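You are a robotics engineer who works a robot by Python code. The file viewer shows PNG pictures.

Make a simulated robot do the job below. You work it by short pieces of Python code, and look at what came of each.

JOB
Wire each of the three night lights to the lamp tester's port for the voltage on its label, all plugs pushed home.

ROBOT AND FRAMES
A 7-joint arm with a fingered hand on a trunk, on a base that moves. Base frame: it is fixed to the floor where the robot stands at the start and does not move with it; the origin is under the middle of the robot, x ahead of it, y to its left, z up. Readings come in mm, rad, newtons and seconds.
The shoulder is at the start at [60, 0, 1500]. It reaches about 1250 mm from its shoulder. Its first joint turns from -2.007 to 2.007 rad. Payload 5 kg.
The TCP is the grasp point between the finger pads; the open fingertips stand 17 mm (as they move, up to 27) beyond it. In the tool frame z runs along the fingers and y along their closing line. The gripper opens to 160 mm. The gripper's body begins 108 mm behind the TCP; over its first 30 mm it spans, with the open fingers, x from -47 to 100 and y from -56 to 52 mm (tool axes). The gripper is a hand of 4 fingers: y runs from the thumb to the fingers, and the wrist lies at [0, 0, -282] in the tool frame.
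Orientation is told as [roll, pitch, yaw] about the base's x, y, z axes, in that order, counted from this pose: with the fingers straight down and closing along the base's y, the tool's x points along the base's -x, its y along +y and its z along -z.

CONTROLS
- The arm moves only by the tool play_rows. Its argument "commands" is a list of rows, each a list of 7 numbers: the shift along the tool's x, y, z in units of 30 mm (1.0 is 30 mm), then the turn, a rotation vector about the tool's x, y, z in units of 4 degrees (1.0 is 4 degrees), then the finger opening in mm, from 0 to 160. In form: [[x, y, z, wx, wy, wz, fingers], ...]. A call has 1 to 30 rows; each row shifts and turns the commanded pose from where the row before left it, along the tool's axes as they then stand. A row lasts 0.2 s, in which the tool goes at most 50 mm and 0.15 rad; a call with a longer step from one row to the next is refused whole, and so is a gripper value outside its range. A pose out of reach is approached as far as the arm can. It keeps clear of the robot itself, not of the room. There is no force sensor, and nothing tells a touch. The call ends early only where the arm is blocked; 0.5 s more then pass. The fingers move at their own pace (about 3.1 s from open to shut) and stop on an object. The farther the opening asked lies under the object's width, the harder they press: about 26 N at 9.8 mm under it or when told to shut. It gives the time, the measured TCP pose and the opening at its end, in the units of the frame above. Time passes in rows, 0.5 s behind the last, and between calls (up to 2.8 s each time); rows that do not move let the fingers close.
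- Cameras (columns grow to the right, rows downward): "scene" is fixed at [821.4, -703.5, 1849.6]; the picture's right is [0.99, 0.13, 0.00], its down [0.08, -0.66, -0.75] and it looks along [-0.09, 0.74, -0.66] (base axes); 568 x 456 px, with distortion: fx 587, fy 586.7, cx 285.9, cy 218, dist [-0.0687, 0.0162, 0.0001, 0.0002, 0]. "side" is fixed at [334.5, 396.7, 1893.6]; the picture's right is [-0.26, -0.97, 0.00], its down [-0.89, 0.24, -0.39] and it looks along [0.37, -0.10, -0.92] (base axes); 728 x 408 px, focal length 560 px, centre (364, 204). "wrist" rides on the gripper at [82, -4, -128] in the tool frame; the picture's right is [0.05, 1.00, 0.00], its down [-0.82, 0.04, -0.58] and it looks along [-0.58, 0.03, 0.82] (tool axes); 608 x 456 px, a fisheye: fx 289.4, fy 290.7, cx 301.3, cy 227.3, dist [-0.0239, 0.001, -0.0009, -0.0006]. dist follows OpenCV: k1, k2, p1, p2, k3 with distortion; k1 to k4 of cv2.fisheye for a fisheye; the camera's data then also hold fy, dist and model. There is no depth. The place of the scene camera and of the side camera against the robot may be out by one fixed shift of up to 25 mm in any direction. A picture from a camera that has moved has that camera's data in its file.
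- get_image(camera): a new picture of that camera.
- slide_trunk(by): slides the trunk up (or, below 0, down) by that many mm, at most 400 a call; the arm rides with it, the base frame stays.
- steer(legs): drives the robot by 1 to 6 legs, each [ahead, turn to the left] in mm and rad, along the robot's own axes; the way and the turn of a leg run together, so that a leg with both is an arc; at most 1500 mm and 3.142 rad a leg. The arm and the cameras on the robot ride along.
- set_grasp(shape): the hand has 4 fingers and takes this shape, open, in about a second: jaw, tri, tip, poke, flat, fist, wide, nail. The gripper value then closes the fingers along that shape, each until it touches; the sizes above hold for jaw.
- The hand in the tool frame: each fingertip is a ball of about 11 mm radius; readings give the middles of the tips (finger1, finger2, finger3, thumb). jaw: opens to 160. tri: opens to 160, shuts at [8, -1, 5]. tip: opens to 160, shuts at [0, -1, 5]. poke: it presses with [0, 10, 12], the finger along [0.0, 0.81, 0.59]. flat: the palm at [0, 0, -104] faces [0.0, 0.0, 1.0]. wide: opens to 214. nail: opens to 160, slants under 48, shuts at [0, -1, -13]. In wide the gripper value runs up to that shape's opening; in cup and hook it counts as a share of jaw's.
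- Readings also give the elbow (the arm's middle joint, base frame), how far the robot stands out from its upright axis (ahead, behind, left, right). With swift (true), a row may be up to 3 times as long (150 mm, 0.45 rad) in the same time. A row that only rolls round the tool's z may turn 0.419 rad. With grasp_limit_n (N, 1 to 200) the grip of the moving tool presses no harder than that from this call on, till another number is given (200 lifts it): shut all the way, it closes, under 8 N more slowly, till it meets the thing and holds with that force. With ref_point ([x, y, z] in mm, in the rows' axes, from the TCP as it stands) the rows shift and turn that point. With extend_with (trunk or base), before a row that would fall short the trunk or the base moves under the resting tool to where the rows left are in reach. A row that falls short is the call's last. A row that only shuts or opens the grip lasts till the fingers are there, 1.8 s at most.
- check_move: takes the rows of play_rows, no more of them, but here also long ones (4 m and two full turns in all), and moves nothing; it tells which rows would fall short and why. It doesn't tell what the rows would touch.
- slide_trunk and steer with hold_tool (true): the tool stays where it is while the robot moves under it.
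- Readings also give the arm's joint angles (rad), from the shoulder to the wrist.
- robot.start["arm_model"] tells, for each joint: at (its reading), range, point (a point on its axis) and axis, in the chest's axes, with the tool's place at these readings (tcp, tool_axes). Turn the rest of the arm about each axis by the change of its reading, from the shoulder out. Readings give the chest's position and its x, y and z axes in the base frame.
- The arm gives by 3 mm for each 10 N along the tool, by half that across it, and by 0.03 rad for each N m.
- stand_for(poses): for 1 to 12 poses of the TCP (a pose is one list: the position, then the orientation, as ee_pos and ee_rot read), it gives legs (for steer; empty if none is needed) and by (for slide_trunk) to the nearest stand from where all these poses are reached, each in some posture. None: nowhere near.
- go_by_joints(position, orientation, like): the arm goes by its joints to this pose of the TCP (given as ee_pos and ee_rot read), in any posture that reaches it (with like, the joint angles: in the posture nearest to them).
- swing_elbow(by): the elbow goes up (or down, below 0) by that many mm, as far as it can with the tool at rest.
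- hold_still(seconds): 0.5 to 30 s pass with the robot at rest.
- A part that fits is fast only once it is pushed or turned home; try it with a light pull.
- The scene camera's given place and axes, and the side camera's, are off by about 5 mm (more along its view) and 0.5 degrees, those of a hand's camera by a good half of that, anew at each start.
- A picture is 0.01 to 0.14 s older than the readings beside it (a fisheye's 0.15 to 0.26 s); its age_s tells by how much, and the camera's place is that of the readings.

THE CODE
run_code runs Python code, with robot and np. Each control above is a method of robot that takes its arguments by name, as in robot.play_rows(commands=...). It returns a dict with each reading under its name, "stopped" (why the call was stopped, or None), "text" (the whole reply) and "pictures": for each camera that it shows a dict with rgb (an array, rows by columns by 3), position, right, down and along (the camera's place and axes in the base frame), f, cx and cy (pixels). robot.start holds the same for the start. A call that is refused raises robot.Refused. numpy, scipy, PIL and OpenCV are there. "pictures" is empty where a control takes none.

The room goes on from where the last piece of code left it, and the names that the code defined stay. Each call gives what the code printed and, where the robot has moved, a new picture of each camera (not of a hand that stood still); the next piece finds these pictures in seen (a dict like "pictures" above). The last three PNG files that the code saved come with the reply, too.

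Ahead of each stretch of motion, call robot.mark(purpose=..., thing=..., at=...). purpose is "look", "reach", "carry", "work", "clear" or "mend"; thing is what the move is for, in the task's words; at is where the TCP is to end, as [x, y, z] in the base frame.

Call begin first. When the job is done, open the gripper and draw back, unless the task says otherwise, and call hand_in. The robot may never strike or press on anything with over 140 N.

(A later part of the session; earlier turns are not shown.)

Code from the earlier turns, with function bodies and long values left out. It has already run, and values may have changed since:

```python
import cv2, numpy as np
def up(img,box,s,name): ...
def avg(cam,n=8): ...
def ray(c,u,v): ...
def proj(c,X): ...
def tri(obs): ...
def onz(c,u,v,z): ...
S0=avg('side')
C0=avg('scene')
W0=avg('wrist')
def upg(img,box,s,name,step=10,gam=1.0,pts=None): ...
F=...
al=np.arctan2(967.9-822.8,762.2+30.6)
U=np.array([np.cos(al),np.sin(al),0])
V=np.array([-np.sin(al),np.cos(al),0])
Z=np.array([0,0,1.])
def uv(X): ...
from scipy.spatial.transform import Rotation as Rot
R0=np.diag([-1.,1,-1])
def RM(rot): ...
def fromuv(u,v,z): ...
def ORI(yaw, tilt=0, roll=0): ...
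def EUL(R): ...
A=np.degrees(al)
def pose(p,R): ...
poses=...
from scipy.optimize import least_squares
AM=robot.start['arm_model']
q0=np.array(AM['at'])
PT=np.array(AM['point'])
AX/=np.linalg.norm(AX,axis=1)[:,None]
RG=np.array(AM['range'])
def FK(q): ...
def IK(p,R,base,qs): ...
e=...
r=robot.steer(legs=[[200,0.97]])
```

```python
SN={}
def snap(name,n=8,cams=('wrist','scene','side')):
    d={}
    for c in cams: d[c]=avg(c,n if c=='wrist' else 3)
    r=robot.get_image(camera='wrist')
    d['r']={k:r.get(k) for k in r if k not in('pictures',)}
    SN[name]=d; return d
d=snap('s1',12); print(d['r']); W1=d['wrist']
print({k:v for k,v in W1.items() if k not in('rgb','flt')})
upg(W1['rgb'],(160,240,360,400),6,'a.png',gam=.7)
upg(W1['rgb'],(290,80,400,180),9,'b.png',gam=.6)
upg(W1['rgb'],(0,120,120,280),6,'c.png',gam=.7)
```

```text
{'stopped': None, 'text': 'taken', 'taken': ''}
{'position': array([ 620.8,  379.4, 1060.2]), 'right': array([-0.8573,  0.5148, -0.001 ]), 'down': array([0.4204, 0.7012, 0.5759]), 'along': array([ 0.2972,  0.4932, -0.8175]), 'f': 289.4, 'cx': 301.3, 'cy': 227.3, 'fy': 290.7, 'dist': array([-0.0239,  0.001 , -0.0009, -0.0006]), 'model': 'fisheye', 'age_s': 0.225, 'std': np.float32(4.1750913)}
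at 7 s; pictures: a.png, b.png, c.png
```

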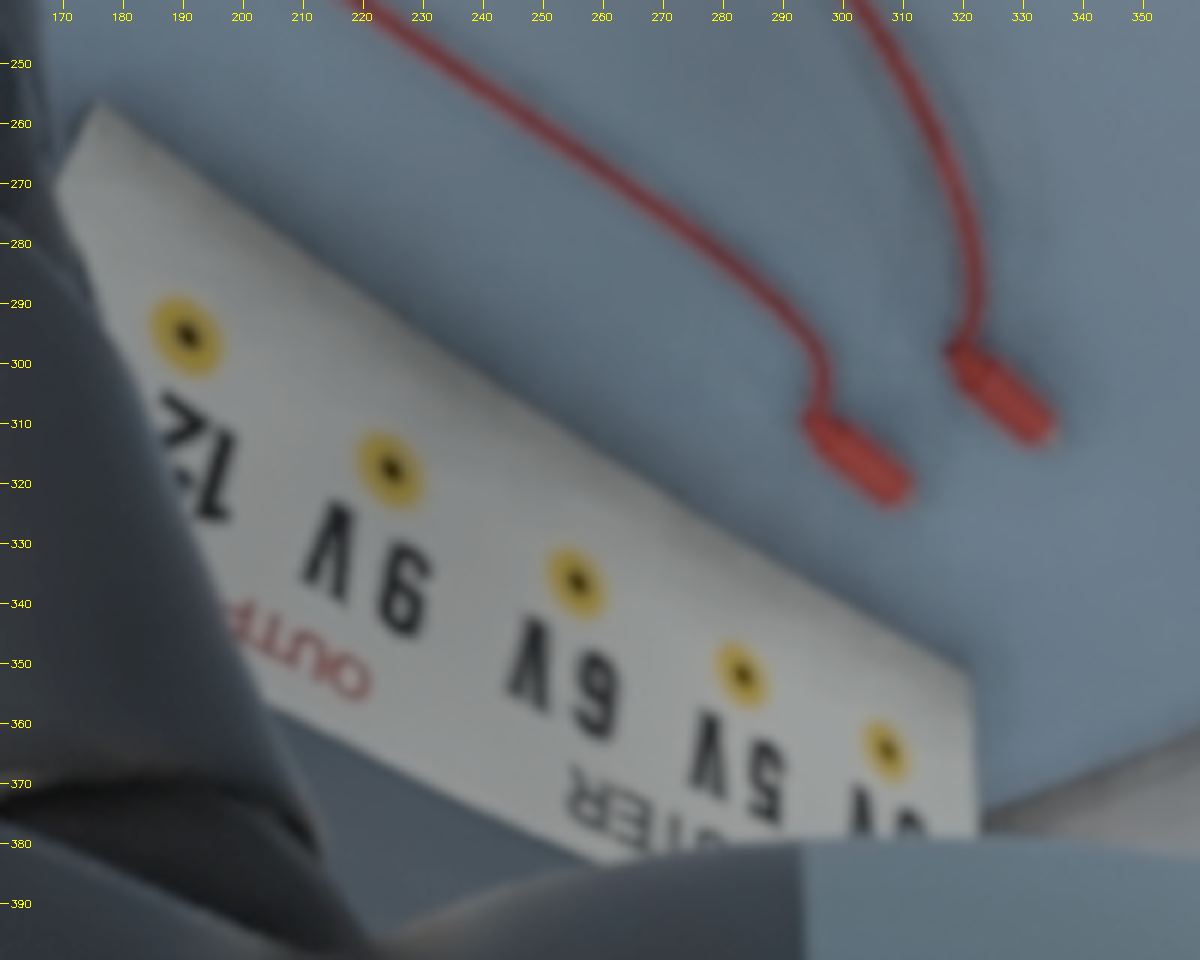

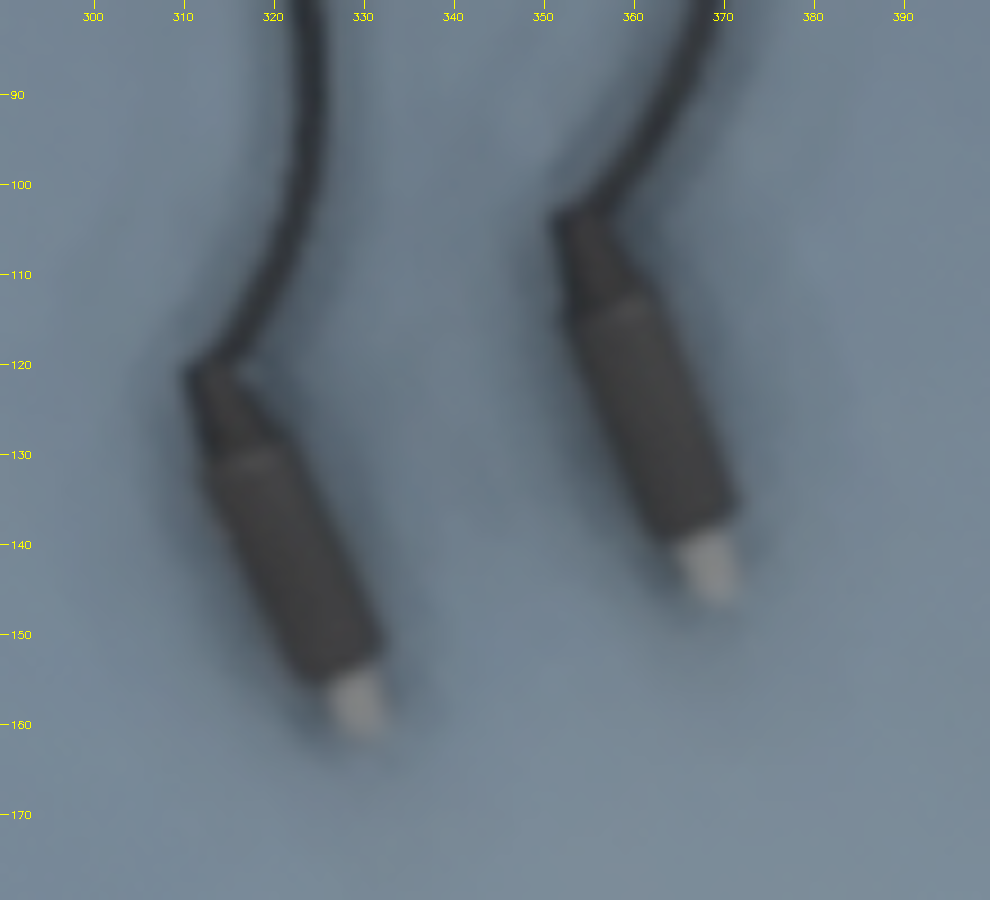

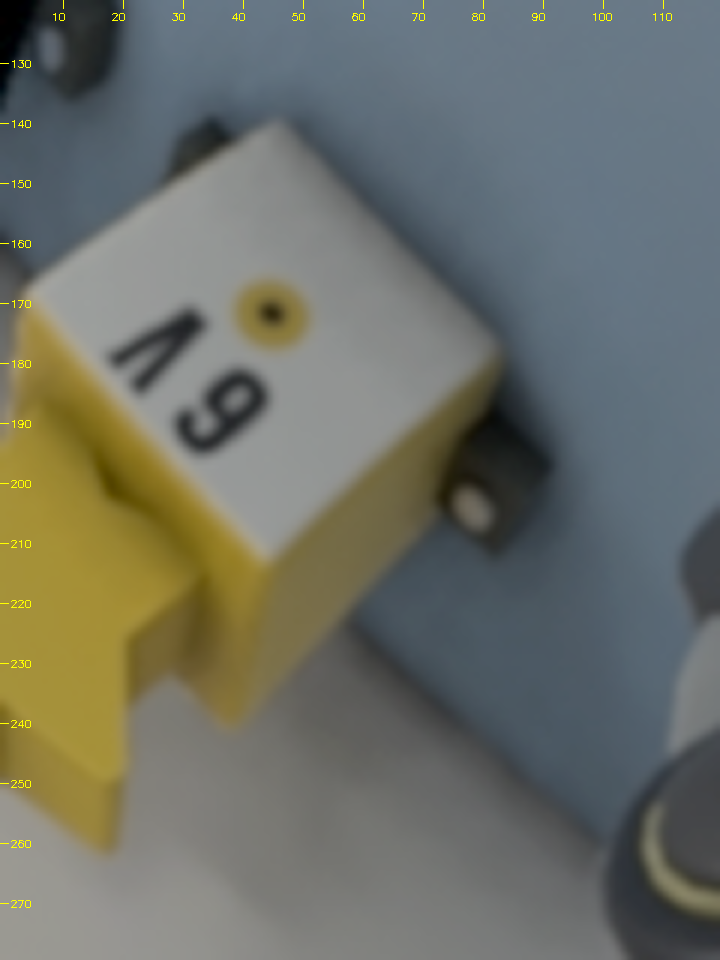

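```python
def ring(c,u,v,rad):
    im=c['flt']
    for it in range(4):
        x0=int(round(u));y0=int(round(v));R=int(rad+2)
        w=im[y0-R:y0+R+1,x0-R:x0+R+1]
        yy,xx=np.mgrid[y0-R:y0+R+1,x0-R:x0+R+1]
        Y=(w[...,0]+w[...,1])/2-w[...,2]
        rr=np.hypot(xx-u,yy-v); bg=np.median(Y[(rr>rad-1)&(rr<rad+1.5)])
        Y=Y-bg; m=Y[rr<rad].max(); Wt=np.clip(Y-0.15*m,0,0.55*m)*(rr<rad)
        u=(Wt*xx).sum()/Wt.sum();v=(Wt*yy).sum()/Wt.sum()
    return u,v
OBS=[] # (point name, cam dict, kind, u, v, sigma)
for k in ['T3','T5','T6','T9','T12','L6','L9','L3']:
    s,c,w=F[k]
    a=ring(S0,*s,6.5 if k[0]=='T' else 5.5); OBS.append((k,S0,'side',*a,.25))
    b=ring(C0,*c,4 ) if k[0]=='T' else c; OBS.append((k,C0,'scene',*b,.35 if k[0]=='T' else .7))
    if w: 
        e=ring(W0,*w,4.5 if k[0]=='T' else 6); OBS.append((k,W0,'wrist',*e,.4))
    print(k,np.round(a,1),s,np.round(b,1),c,w and np.round(e,1),w)
for k,p in {'T12':(191,295),'T9':(224.4,317.5),'T6':(255.7,336.3),'T5':(283.3,352),'T3':(307.3,364.5),'L6':(44.8,171.8)}.items():
    e=ring(W1,*p,9); OBS.append((k,W1,'wrist',*e,.3)); print(k,p,np.round(e,2))
for k,s in [('Tcorner_top_fr',.7),('Tcorner_bot_fr',.7),('Tcorner_top_br',1),('Tcorner_top_fl',.7),('Tcorner_top_bl',.7),('red1',1),('red2',1),('blk1',1),('blk2',1),('wh1',1),('wh2',1)]:
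    for c,kind,p in zip((S0,C0,W0),('side','scene','wrist'),F[k]):
        if p: OBS.append((k,c,kind,*p,s))
for k,p in {'Tcorner_bot_fr':(176,255.7),'red1':(304.5,317.3),'red2':(328,306.7),'blk1':(322,142),'blk2':(362,125)}.items(): OBS.append((k,W1,'wrist',*p,1))
OBS.append(('wh1',None,None,0,0,0));OBS.pop()
def corr(c,kind,par):
    q={k:v for k,v in c.items()}
    B=np.stack([c['right'],c['down'],c['along']],1).astype(float)
    uu,_,vv=np.linalg.svd(B);B=uu@vv
    o={'wrist':0,'side':6,'scene':12}[kind]
    t=par[o:o+3];w=par[o+3:o+6]
    q['position']=np.array(c['position'])+B@t+(par[18:21] if kind!='wrist' else 0)
    B=B@Rot.from_rotvec(np.radians(w)).as_matrix()
    q['right'],q['down'],q['along']=B.T
    return q
PAR=np.zeros(21);PTS={}
def BA(verbose=True):
    global PAR,PTS
    names=sorted({o[0] for o in OBS}); names=[n for n in names if sum(o[0]==n for o in OBS)>1]
    ob=[o for o in OBS if o[0] in names]
    X0=[PTS.get(n) if n in PTS else tri([(corr(o[1],o[2],PAR),o[3],o[4]) for o in ob if o[0]==n])[0] for n in names]
    sig=np.r_[[2.]*3,[.25]*3,[3,3,5.],[.4]*3,[3,3,5.],[.4]*3,[12.]*3]
    cams={}
    for o in ob: cams[id(o[1])]=(o[1],o[2])
    wids=[i for i in cams if cams[i][1]=='wrist']
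    def f(x):
        par=x[:21];X=x[21:21+3*len(names)].reshape(-1,3);E=x[21+3*len(names):].reshape(-1,6)
        cc={}
        for i,(c,k) in cams.items():
            p=par.copy()
            if k=='wrist': p[:6]+=E[wids.index(i)]
            cc[i]=corr(c,k,p)
        r=[(proj(cc[id(o[1])],X[names.index(o[0])])-o[3:5])/o[5] for o in ob]
        return np.r_[np.ravel(r),par/sig,(E/np.r_[[.5]*3,[.07]*3]).ravel()]
    s=least_squares(f,np.r_[PAR,np.ravel(X0),np.zeros(6*len(wids))],loss='soft_l1',f_scale=2)
    PAR=s.x[:21];PTS={n:s.x[21+3*i:24+3*i] for i,n in enumerate(names)}
    if verbose:
        cov=np.linalg.inv(s.jac.T@s.jac);sd=np.sqrt(np.diag(cov))
        print('par',PAR.round(2),'\nsd',sd[:6].round(2),'cost',s.cost,len(ob))
        for i,n in enumerate(names): print(n,PTS[n].round(1),uv(PTS[n]),sd[21+3*i:24+3*i].round(1))
        R_=s.fun[:2*len(ob)].reshape(-1,2)
        print([(o[0],o[2],R_[i].round(1).tolist()) for i,o in enumerate(ob) if abs(R_[i]).max()>2])
BA()
```

```text
T3 [122.6 234.7] (122.8, 234.8) [348.4 146.9] (348.2, 146.8) [590.6 249.9] (590.6, 249.9)
T5 [149.6 223.4] (149.8, 223.4) [350.9 157.3] (350.8, 157.6) [582.6 252.5] (582.6, 252.4)
T6 [176.2 212.4] (176.2, 212.4) [353.3 168.4] (353.4, 168.8) [573.7 255.2] (573.6, 255.1)
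T9 [202.2 201.6] (202.2, 201.8) [356.5 180.9] (356.4, 181) [563.8 258. ] (563.9, 257.9)
T12 [227.9 190.9] (228, 191) [359.2 193.2] (359.2, 193.4) [553.2 261.1] (553.4, 261.1)
L6 [335.1 146.4] (335.2, 146.4) [374.2 257.8] (374.2, 257.8) None None
L9 [406.7 116.7] (406.8, 116.8) [387.2 312.6] (387.2, 312.6) None None
L3 [474.8  88.3] (474.8, 88.4) [402.3 380.3] (402.3, 380.3) [366.  297.4] (365.9, 297.4)
T12 (191, 295) [190.61 295.63]
T9 (224.4, 317.5) [224.53 318.  ]
T6 (255.7, 336.3) [255.56 336.75]
T5 (283.3, 352) [283.11 352.13]
T3 (307.3, 364.5) [307.15 364.76]
L6 (44.8, 171.8) [ 44.75 172.06]
par [ 0.33  0.82  0.29 -0.07 -0.07  0.06  0.03 -0.78  3.28  0.18  0.22 -0.1
 -0.52 -0.22 -0.24 -0.02 -0.04 -0.1   9.9  -5.2  -8.84] 
sd [1.73 1.88 1.94 0.17 0.12 0.14] cost 9.80452882676714 62
L3 [977.  -39.2 838.2] [ 954.  -214.4  838.2] [3.2 2.4 3.1]
L6 [915.7 295.6 838.1] [953.9 125.9 838.1] [2.9 2.3 2.5]
L9 [946.1 128.2 838.3] [953.7 -44.2 838.3] [3.  2.4 3.2]
T12 [871.1 531.5 839.7] [952.6 365.9 839.7] [2.9 2.6 2.7]
T3 [831.6 747.7 839.6] [952.6 585.8 839.6] [3.  3.6 3. ]
T5 [841.4 693.4 840. ] [952.5 530.6 840. ] [3.  3.3 2.9]
T6 [850.9 639.1 840.4] [952.1 475.5 840.4] [2.9 3.  2.8]
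T9 [861.5 585.7 839.4] [952.9 421.  839.4] [2.9 2.8 2.7]
Tcorner_bot_fr [878.5 494.1 799.5] [953.1 327.9 799.5] [3.1 2.7 3.2]
Tcorner_top_bl [931.5 803.9 908.3] [1061.   623.   908.3] [4.  4.3 4.1]
Tcorner_top_br [983.  511.7 907.6] [1059.1  326.4  907.6] [3.7 3.3 3.8]
Tcorner_top_fl [825.  785.4 905.8] [952.9 624.  905.8] [3.5 4.1 4. ]
Tcorner_top_fr [878.1 493.6 907.5] [952.7 327.5 907.5] [3.  2.8 3.1]
blk1 [649.  463.1 803. ] [721.7 338.7 803. ] [2.2 2.4 3.9]
blk2 [608.5 466.6 803.2] [682.6 349.4 803.2] [2.  2.3 3.7]
red1 [791.7 669.2 807. ] [899.3 515.7 807. ] [3.2 4.  3.9]
red2 [751.5 666.5 806.2] [859.2 520.4 806.2] [2.9 3.9 3.9]
wh1 [731.5 165.5 806.3] [749.3  31.1 806.3] [2.8 2.6 4.2]
wh2 [691.8 163.1 805.8] [709.8  35.9 805.8] [2.8 2.6 4.2]
[]
at 7 s; pictures: none, as the robot has not moved
```

```python
from scipy.spatial.transform import Slerp
LAST=r
def cur(): return np.array(LAST['ee_pos'],float),RM(LAST['ee_rot'])
def mkrows(p0,R0_,way,grip,step=25,dang=6,minrows=1,ease=True):
    # way: list of (p,R); smooth polyline sampled into rows
    ps=[p0]+[np.array(w[0],float) for w in way];Rs=[R0_]+[w[1] for w in way]
    L=[max(np.linalg.norm(ps[i+1]-ps[i])/step,np.degrees(Rot.from_matrix(Rs[i].T@Rs[i+1]).magnitude())/dang,1e-3) for i in range(len(way))]
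    T=np.r_[0,np.cumsum(L)]; n=max(minrows,int(np.ceil(T[-1]*(1.15 if ease and T[-1]>3 else 1))))
    s=np.arange(1,n+1)/n
    if ease and n>3: s=s-0.25*np.sin(2*np.pi*s)/(2*np.pi)
    s=np.clip(s*T[-1],0,T[-1])
    sl=Slerp(T,Rot.from_matrix(Rs)); rows=[];p=p0;R=R0_
    for i,t in enumerate(s):
        pn=np.array([np.interp(t,T,np.array(ps)[:,k]) for k in range(3)]);Rn=sl(t).as_matrix()
        g=grip(i,n) if callable(grip) else grip
        rows.append([float(x) for x in np.r_[R.T@(pn-p)/30,np.degrees(Rot.from_matrix(R.T@Rn).as_rotvec())/4,g]]);p=pn;R=Rn
    return rows
CMD=None
def show(r=None):
    r=r or LAST
    print('t',r['time_s'],'stop',r['stopped'],'pos',r['ee_pos'],'uv',uv(r['ee_pos']),'rot',np.degrees(r['ee_rot']).round(2),'w',r['gripper_width'],'tips',r['fingertips'],'q',r['joint angles'],'elbow',r['elbow'],'chest z',r['chest position'][2])
def go(way,grip,frm=None,check=True,extra=0,**kw):
    global LAST,CMD
    pk={k:kw.pop(k) for k in('grasp_limit_n',) if k in kw}
    p0,R_=frm or CMD or cur()
    rows=mkrows(p0,R_,way,grip,**kw)
    rows+= [[0,0,0,0,0,0,rows[-1][6]]]*extra
    if check:
        c=robot.check_move(commands=rows[:30]); t=c['text']
        if 'short' in t and 'no row' not in t.lower() and 'none' not in t.lower(): print('CHECK:',t)
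    for i in range(0,len(rows),30):
        LAST=robot.play_rows(commands=rows[i:i+30],**pk)
        if LAST['stopped']: break
    CMD=(np.array(way[-1][0],float),way[-1][1]) if not LAST['stopped'] else None
    p,R=cur(); print(len(rows),'rows; err',(p-way[-1][0]).round(1),np.degrees(Rot.from_matrix(R@way[-1][1].T).as_rotvec()).round(2)); show()
    return LAST
Wc=corr(W1,'wrist',PAR)
for a,b in [((319.5,298.5),(333,311.5)),((295.5,309.5),(309.5,321.5)),((312.3,120.5),(330.3,160.5)),((354,103.5),(369.2,145.5))]:
    a=onz(Wc,*a,805.5);b=onz(Wc,*b,805.5);print(a.round(1),b.round(1),np.linalg.norm(b-a).round(1),np.degrees(np.arctan2(*(b-a)[1::-1])).round(1))
way=[(np.array([752,660,880.]),ORI(90))]
print(robot.check_move(commands=mkrows(*cur(),way,26,minrows=14))['text'])
```

```text
[753.3 646.6 805.5] [750.7 682.  805.5] 35.5 94.2
[793.4 650.1 805.5] [791.  685.2 805.5] 35.2 93.9
[645.9 440.  805.5] [650.9 482.5 805.5] 42.8 83.3
[605.7 444.3 805.5] [611.4 487.1 805.5] 43.2 82.4
every row is in reach
fingertips at the last pose, as now bent (base frame): [[630.0, 631.0, 892.0], [662.0, 661.0, 873.0], [630.0, 691.0, 892.0], [845.0, 661.0, 875.0]]
at 7 s; pictures: scene, wrist, side
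```

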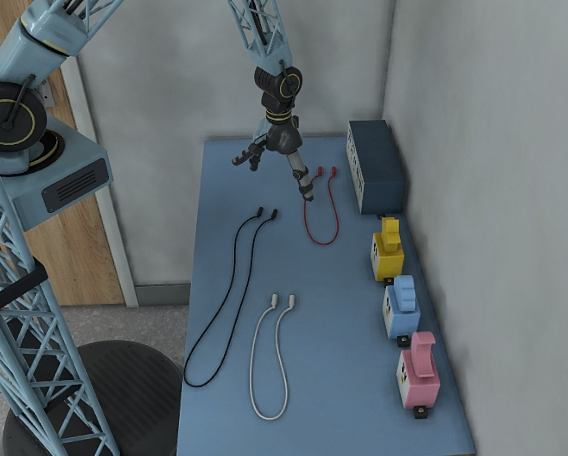

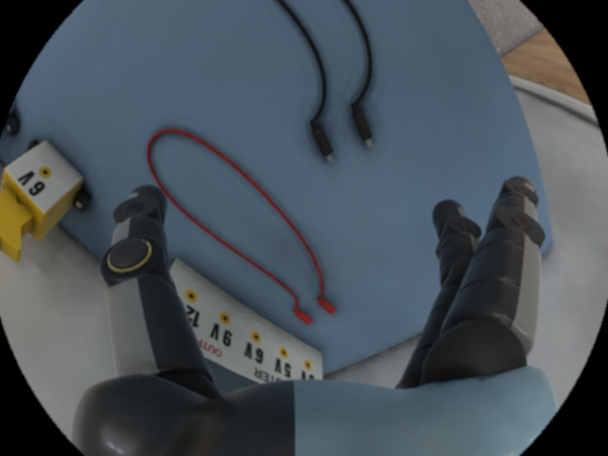

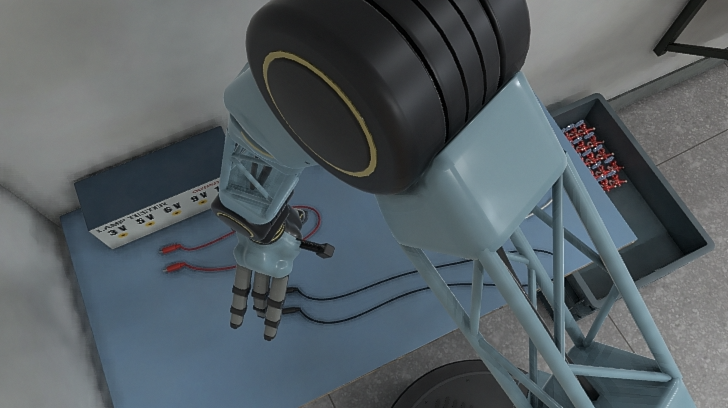

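```python
robot.mark(purpose="reach",thing="plug of the red cable",at=[752,664,805])
go([(np.array([752,655,865.]),ORI(94))],24,minrows=14,check=False)
d=snap('s2',12);W2=d['wrist']
upg(W2['rgb'],(150,100,460,400),3,'a.png',gam=.7,step=20)
upg(d['scene']['rgb'],(250,80,380,210),8,'b.png',gam=.6)
upg(d['side']['rgb'],(80,180,280,380),5,'c.png',gam=.7)
```

```text
14 rows; err [ 0.8 -0.1  0.4] [-0.24  0.21 -0.09]
t 10.3 stop None pos [752.8, 654.9, 865.4] uv [858.4 508.7 865.4] rot [ 0.23  0.23 93.91] w 24.2 tips [[30.2, 121.2, -10.4], [0.2, 21.5, -12.1], [-29.8, 119.6, -9.1], [-0.7, -25.7, -14.7]] q [0.403, 1.089, 0.274, 1.471, -0.414, 0.644, -2.166] elbow [586.7, 400.1, 1493.3] chest z 1299.9
at 10 s; pictures: scene, wrist, side, a.png, b.png, c.png
```

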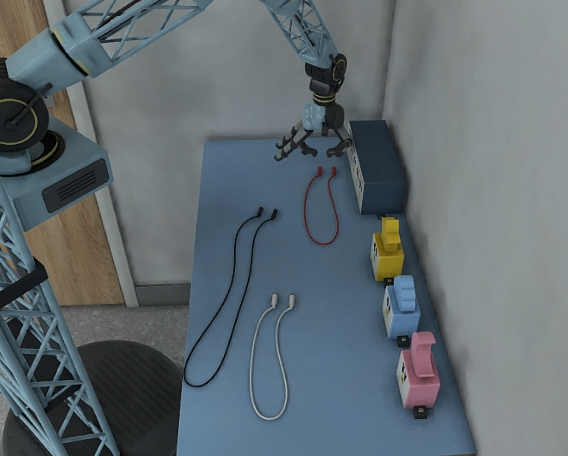

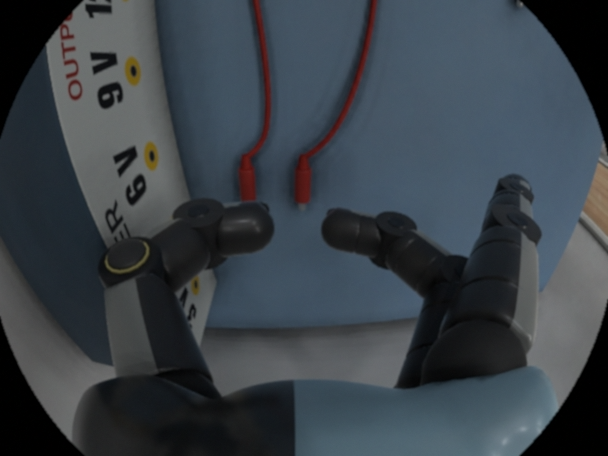

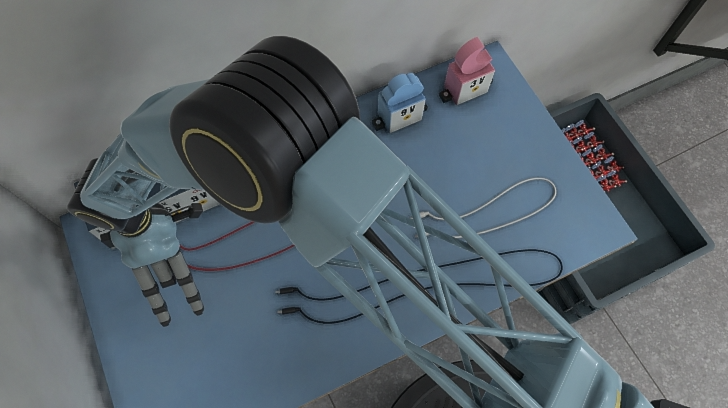

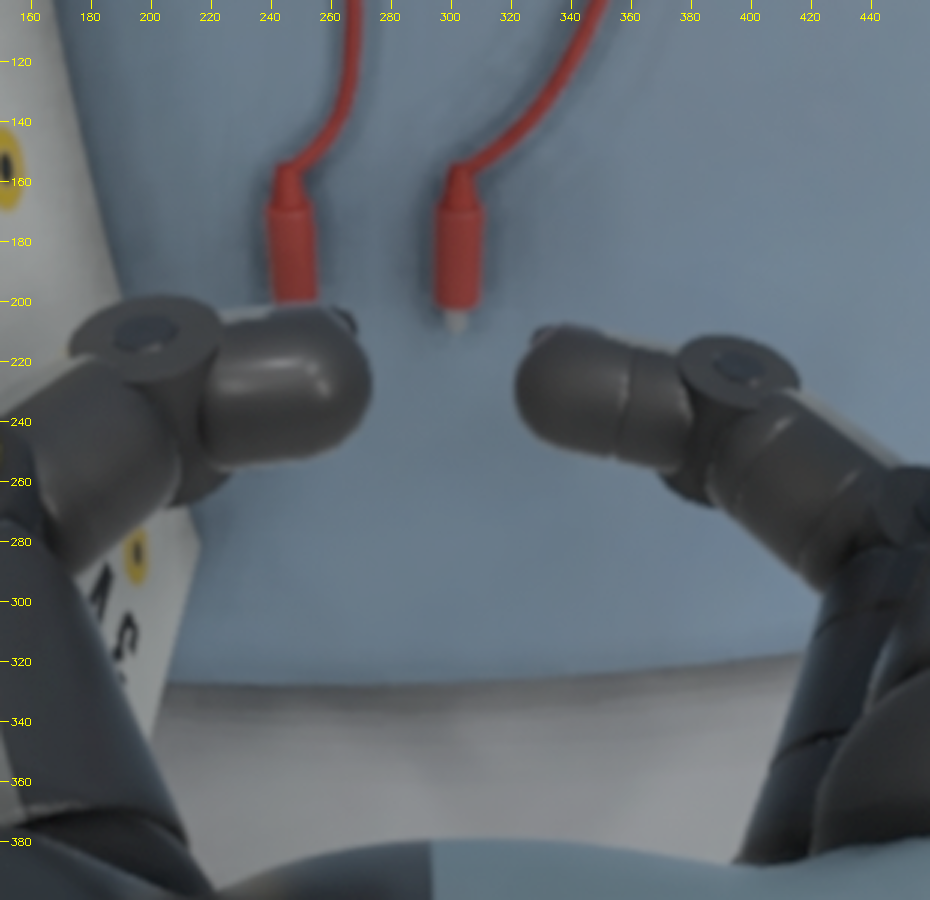

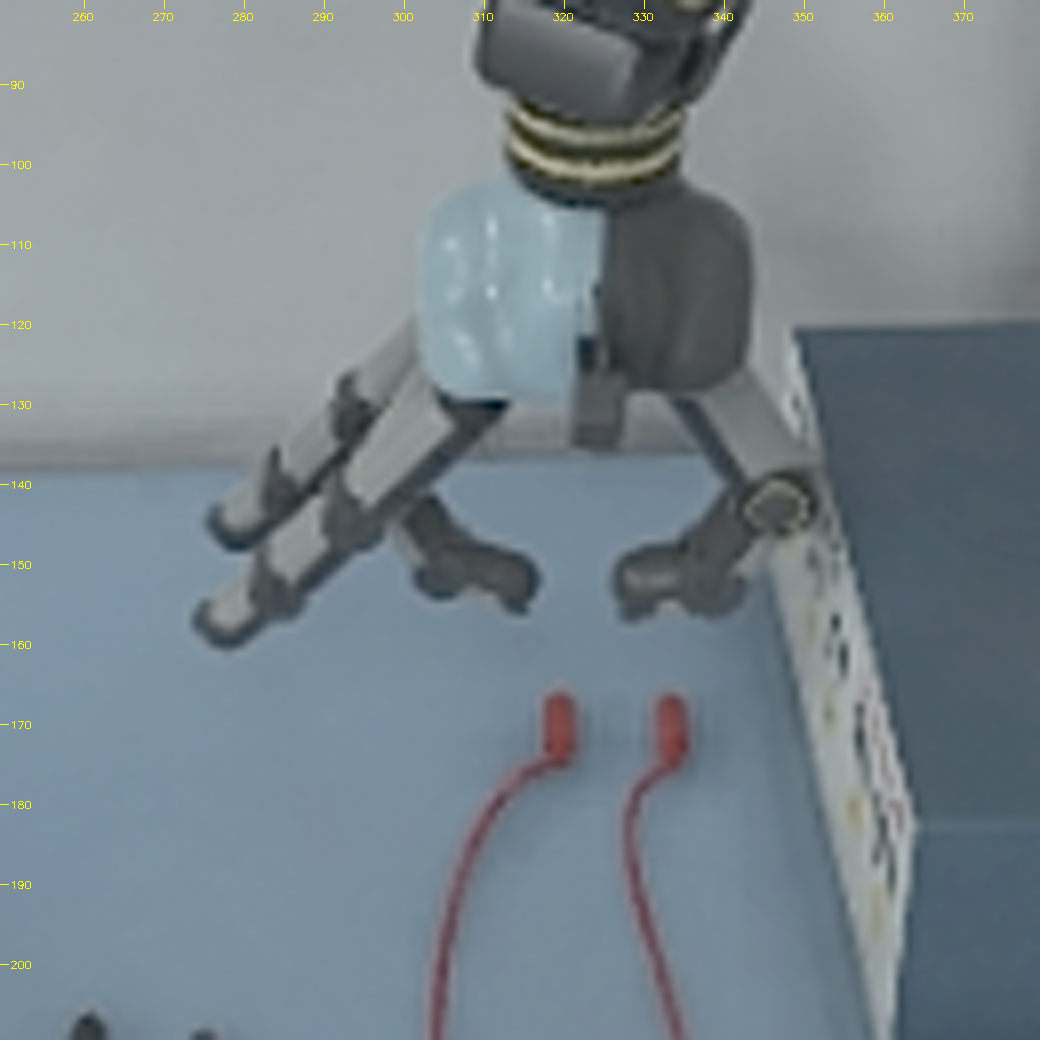

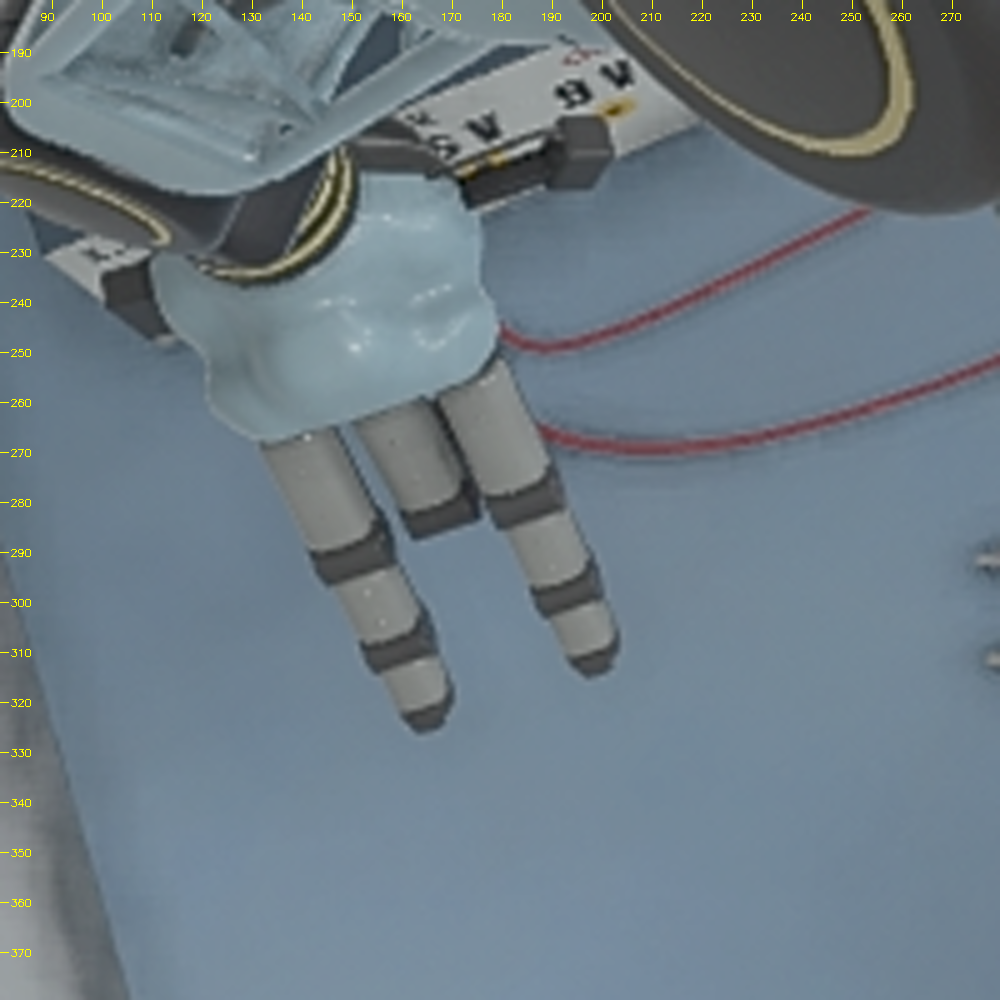

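```python
for k,p in {'T9':(133,70),'T6':(151,156)}.items():
    e=ring(W2,*p,19); OBS.append((k,W2,'wrist',*e,.5)); print(k,p,np.round(e,2))
robot.mark(purpose="reach",thing="plug of the red cable",at=[752,664,816])
go([(np.array([712,645,875.]),ORI(94,24))],24,check=False)
LAST=robot.set_grasp(shape="tip"); show()
```

```text
T9 (133, 70) [132.1   70.76]
T6 (151, 156) [150.52 155.68]
5 rows; err [ 1.1  1.7 -0.6] [-0.27 -0.12 -0.2 ]
t 11.9 stop None pos [713.1, 646.7, 874.4] uv [817.9 507.8 874.4] rot [ -0.11 -23.72  93.85] w 24.7 tips [[30.9, 120.4, -10.4], [-0.5, 22.3, -11.7], [-29.5, 121.5, -10.7], [0.4, -24.6, -13.9]] q [0.721, 1.065, 0.518, 1.789, -0.403, 0.183, -2.332] elbow [638.7, 276.6, 1509.7] chest z 1299.9
t 12.8 stop None pos [711.8, 645.7, 875.0] uv [816.4 507.  875. ] rot [  0.17 -23.84  93.79] w 157.6 tips [[29.8, 125.0, -14.6], [0.2, 87.3, 7.4], [-30.1, 125.4, -15.2], [0.2, -87.8, 5.9]] q [0.724, 1.068, 0.52, 1.787, -0.405, 0.185, -2.334] elbow [640.4, 276.9, 1508.5] chest z 1299.9
at 13 s; pictures: scene, wrist, side
```

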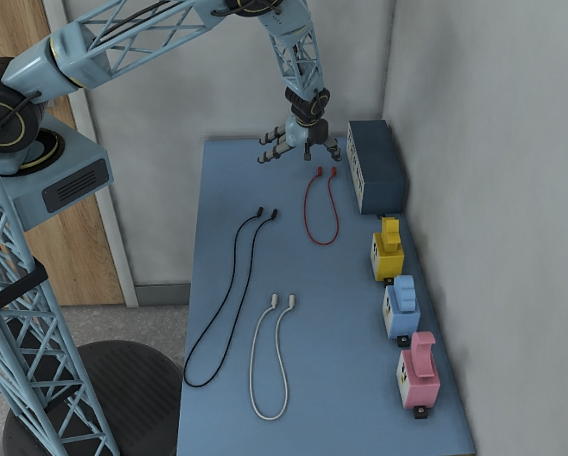

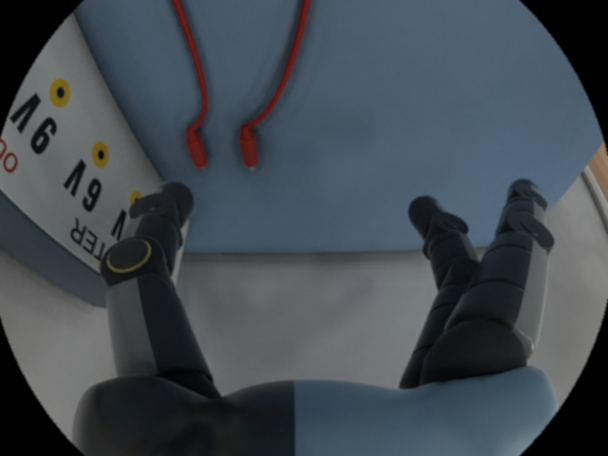

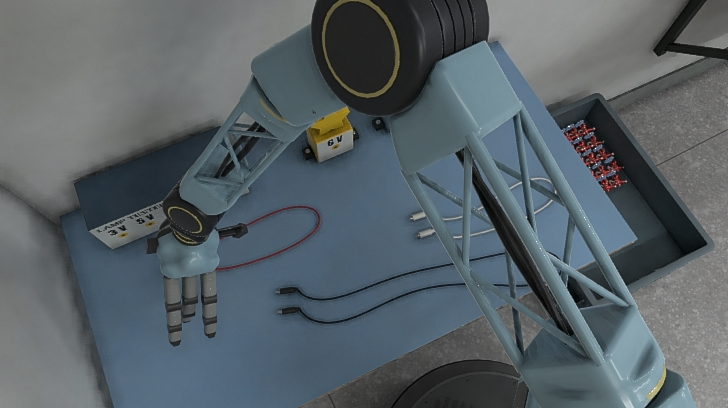

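```python
d=snap('s3',12);W3=d['wrist']
for k,p in {'T9':(60,93),'T6':(100,154)}.items():
    e=ring(W3,*p,19); OBS.append((k,W3,'wrist',*e,.5)); print(k,p,np.round(e,2))
BA()
upg(W3['rgb'],(170,105,280,185),9,'a.png',gam=.7)
upg(W2['rgb'],(225,140,335,220),9,'b.png',gam=.7)
upg(d['scene']['rgb'],(250,80,380,210),8,'c.png',gam=.6)
```

```text
T9 (60, 93) [59.34 92.46]
T6 (100, 154) [ 99.79 154.34]
par [ 2.45  1.04 -4.58 -0.08 -0.03 -0.04  0.53 -0.89  3.61  0.21  0.35 -0.21
 -0.55 -0.73  1.1   0.02 -0.13 -0.21  7.65 -2.27 -8.64] 
sd [1.57 1.5  1.54 0.14 0.12 0.12] cost 15.568725120336353 66
L3 [972.4 -37.4 843.8] [ 949.8 -211.9  843.8] [2.7 2.3 2.6]
L6 [910.7 295.9 843.5] [949.1 127.2 843.5] [2.2 1.9 2.1]
L9 [941.4 129.2 843.6] [949.2 -42.4 843.6] [2.4 2.2 2.7]
T12 [865.8 530.4 845.1] [947.1 365.9 845.1] [2.  1.6 1.9]
T3 [825.8 745.2 845.2] [946.5 584.4 845.2] [2.2 1.9 2. ]
T5 [835.7 691.3 845.5] [946.5 529.6 845.5] [2.1 1.8 2. ]
T6 [845.6 637.6 845.5] [946.6 475.  845.5] [2.1 1.6 1.8]
T9 [855.7 584.2 845.2] [946.9 420.6 845.2] [2.  1.5 1.8]
Tcorner_bot_fr [873.1 493.3 805.1] [947.6 328.  805.1] [2.4 2.  2.5]
Tcorner_top_bl [925.  801.1 913.6] [1054.1  621.5  913.6] [3.2 2.8 3.5]
Tcorner_top_br [977.1 511.1 912.6] [1053.2  326.8  912.6] [3.  2.7 3.3]
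Tcorner_top_fl [819.2 782.7 911.1] [946.7 622.5 911.1] [2.7 2.6 3.5]
Tcorner_top_fr [872.8 493.1 912.5] [947.3 327.9 912.5] [2.3 2.1 2.5]
blk1 [645.  462.  808.4] [717.7 338.4 808.4] [1.6 1.8 3.4]
blk2 [604.8 465.5 808.5] [678.7 349.  808.5] [1.5 1.8 3.3]
red1 [786.5 667.1 812.7] [893.7 514.6 812.7] [2.6 2.9 3.2]
red2 [746.5 664.4 811.8] [853.9 519.2 811.8] [2.3 2.8 3.2]
wh1 [727.7 166.  811.5] [745.7  32.3 811.5] [2.5 2.5 3.9]
wh2 [688.2 163.6 810.9] [706.4  37.1 810.9] [2.4 2.4 3.9]
[]
at 13 s; pictures: a.png, b.png, c.png
```

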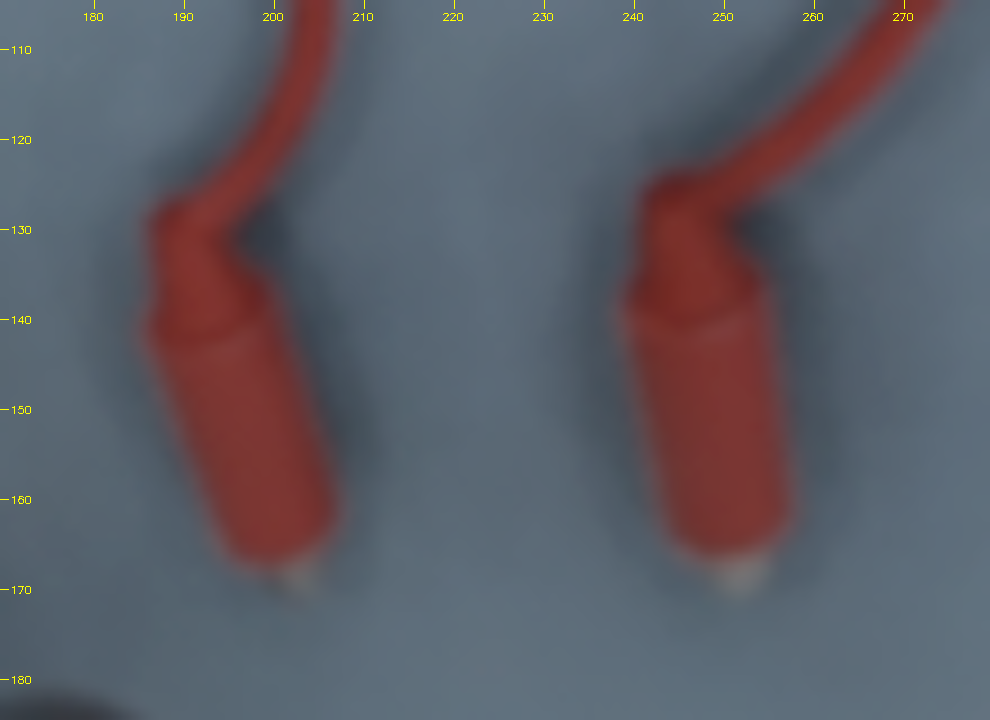

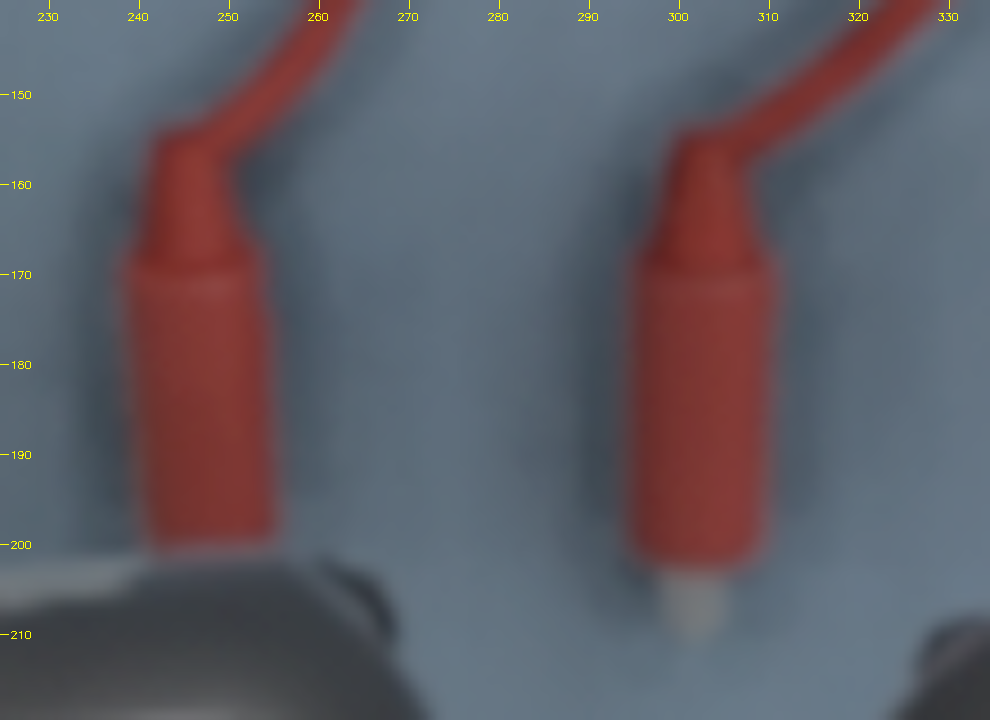

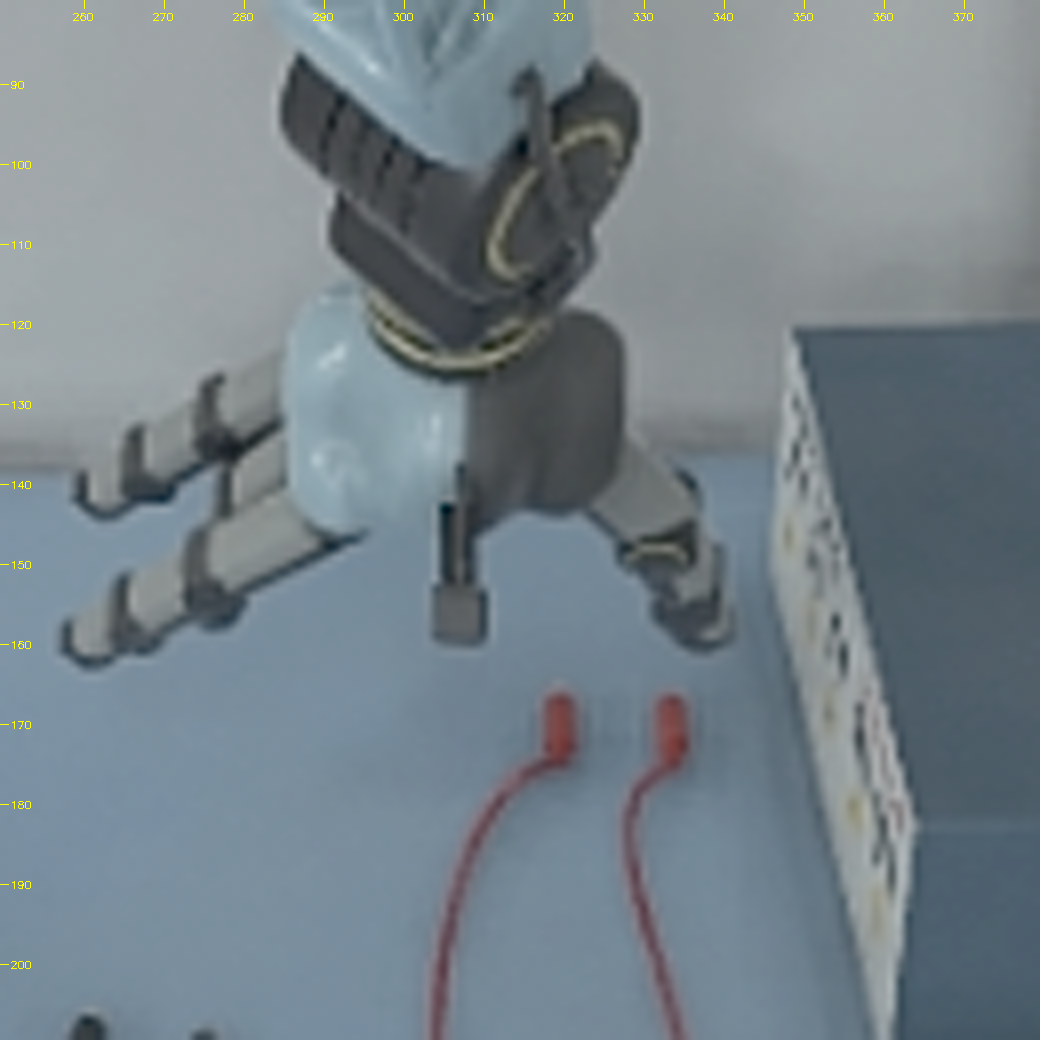

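```python
from scipy.ndimage import map_coordinates,gaussian_filter
def camray(c,u,v):
    K=np.array([[c['f'],0,c['cx']],[0,c['fy'],c['cy']],[0,0,1.]])
    xy=cv2.fisheye.undistortPoints(np.stack([u,v],-1).reshape(-1,1,2).astype(float),K,np.array(c['dist'],float)).reshape(-1,2)
    d=np.c_[xy,np.ones(len(xy))];return d/np.linalg.norm(d,axis=1)[:,None]
def ball(c,u,v,r,a0,a1,win=5):
    g=gaussian_filter(c['flt'][...,2],.6);E=[]
    for a in np.radians(np.arange(a0,a1,5)):
        s=np.arange(r-win,r+win,.1);val=map_coordinates(g,[v+s*np.sin(a),u+s*np.cos(a)],order=3)
        gr=np.gradient(val);i=np.argmax(gr)
        if 2<i<len(s)-3:E.append((u+s[i]*np.cos(a),v+s[i]*np.sin(a)))
    E=np.array(E);D=camray(c,E[:,0],E[:,1]);d0=camray(c,np.array([u]),np.array([v]))[0]
    def f(x):
        d=np.r_[x[:2],1];d/=np.linalg.norm(d);return (np.arccos(D@d)-x[2])*290
    s=least_squares(f,[d0[0]/d0[2],d0[1]/d0[2],r/290],loss='soft_l1',f_scale=.3)
    d=np.r_[s.x[:2],1];d/=np.linalg.norm(d)
    return d,s.x[2],np.std(s.fun),E
p0_,R0s=np.array(robot.start['ee_pos']),RM(robot.start['ee_rot'])
Bc=R0s.T@np.stack([W0['right'],W0['down'],W0['along']],1); tc=R0s.T@(W0['position']-p0_); print(tc,Bc.T)
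uu,_,vv=np.linalg.svd(Bc);Bc=uu@vv
res=[]
for nm,c,tip,(u,v,r,a0,a1) in [('f2 W2',W2,(0,22,-12),(343,229,21,100,215)),('th W2',W2,(-.3,-25,-14.3),(249,228,24,-35,90)),('f1 W0',W0,(29.7,90,6.8),(461,170,16,130,290)),('f2 W0',W0,(0,90,6.7),(448,215,15,130,280)),('f3 W0',W0,(-30,90,6.8),(433,253,14,130,280)),('th W0',W0,(0.3,-92.2,4.3),(148,202,18,-110,30)),('f2 W1',W1,(0,89.7,6.5),(448,215,15,130,300))]:
    d,a,sd,E=ball(c,u,v,r,a0,a1)
    X=Bc.T@(np.array(tip)-tc);dist=np.linalg.norm(X)
    print(nm,'rad mm',(np.sin(a)*dist).round(2),'sd',sd.round(2),'offset (obs-pred) cam mm',(d*dist-X).round(1),len(E))
    res.append(E)
upg(W2['rgb'],(200,180,400,280),6,'a.png',gam=.6,pts=np.vstack(res[:2]))
upg(W0['rgb'],(100,140,520,300),3,'b.png',gam=.6,pts=np.vstack(res[2:6]),step=20)
```

```text
[  81.26791862   -4.10957736 -128.17728651] [[ 5.25991477e-02  9.98647849e-01 -5.51246873e-04]
 [-8.15834085e-01  4.27386726e-02 -5.76627481e-01]
 [-5.75853723e-01  3.06936464e-02  8.16945977e-01]]
f2 W2 rad mm 9.93 sd 0.13 offset (obs-pred) cam mm [-2.1  0.6  0.3] 23
th W2 rad mm 11.8 sd 0.24 offset (obs-pred) cam mm [-0.1  0.1 -0. ] 25
f1 W0 rad mm 10.15 sd 0.09 offset (obs-pred) cam mm [-0.2  0.3  0.2] 31
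f2 W0 rad mm 10.63 sd 0.3 offset (obs-pred) cam mm [0. 1. 0.] 30
f3 W0 rad mm 10.9 sd 0.4 offset (obs-pred) cam mm [ 0.2  1.3 -0.2] 30
th W0 rad mm 11.69 sd 0.14 offset (obs-pred) cam mm [1.6 0.5 1. ] 28
f2 W1 rad mm 10.55 sd 0.29 offset (obs-pred) cam mm [ 0.2  0.9 -0.1] 34
at 13 s; pictures: a.png, b.png
```

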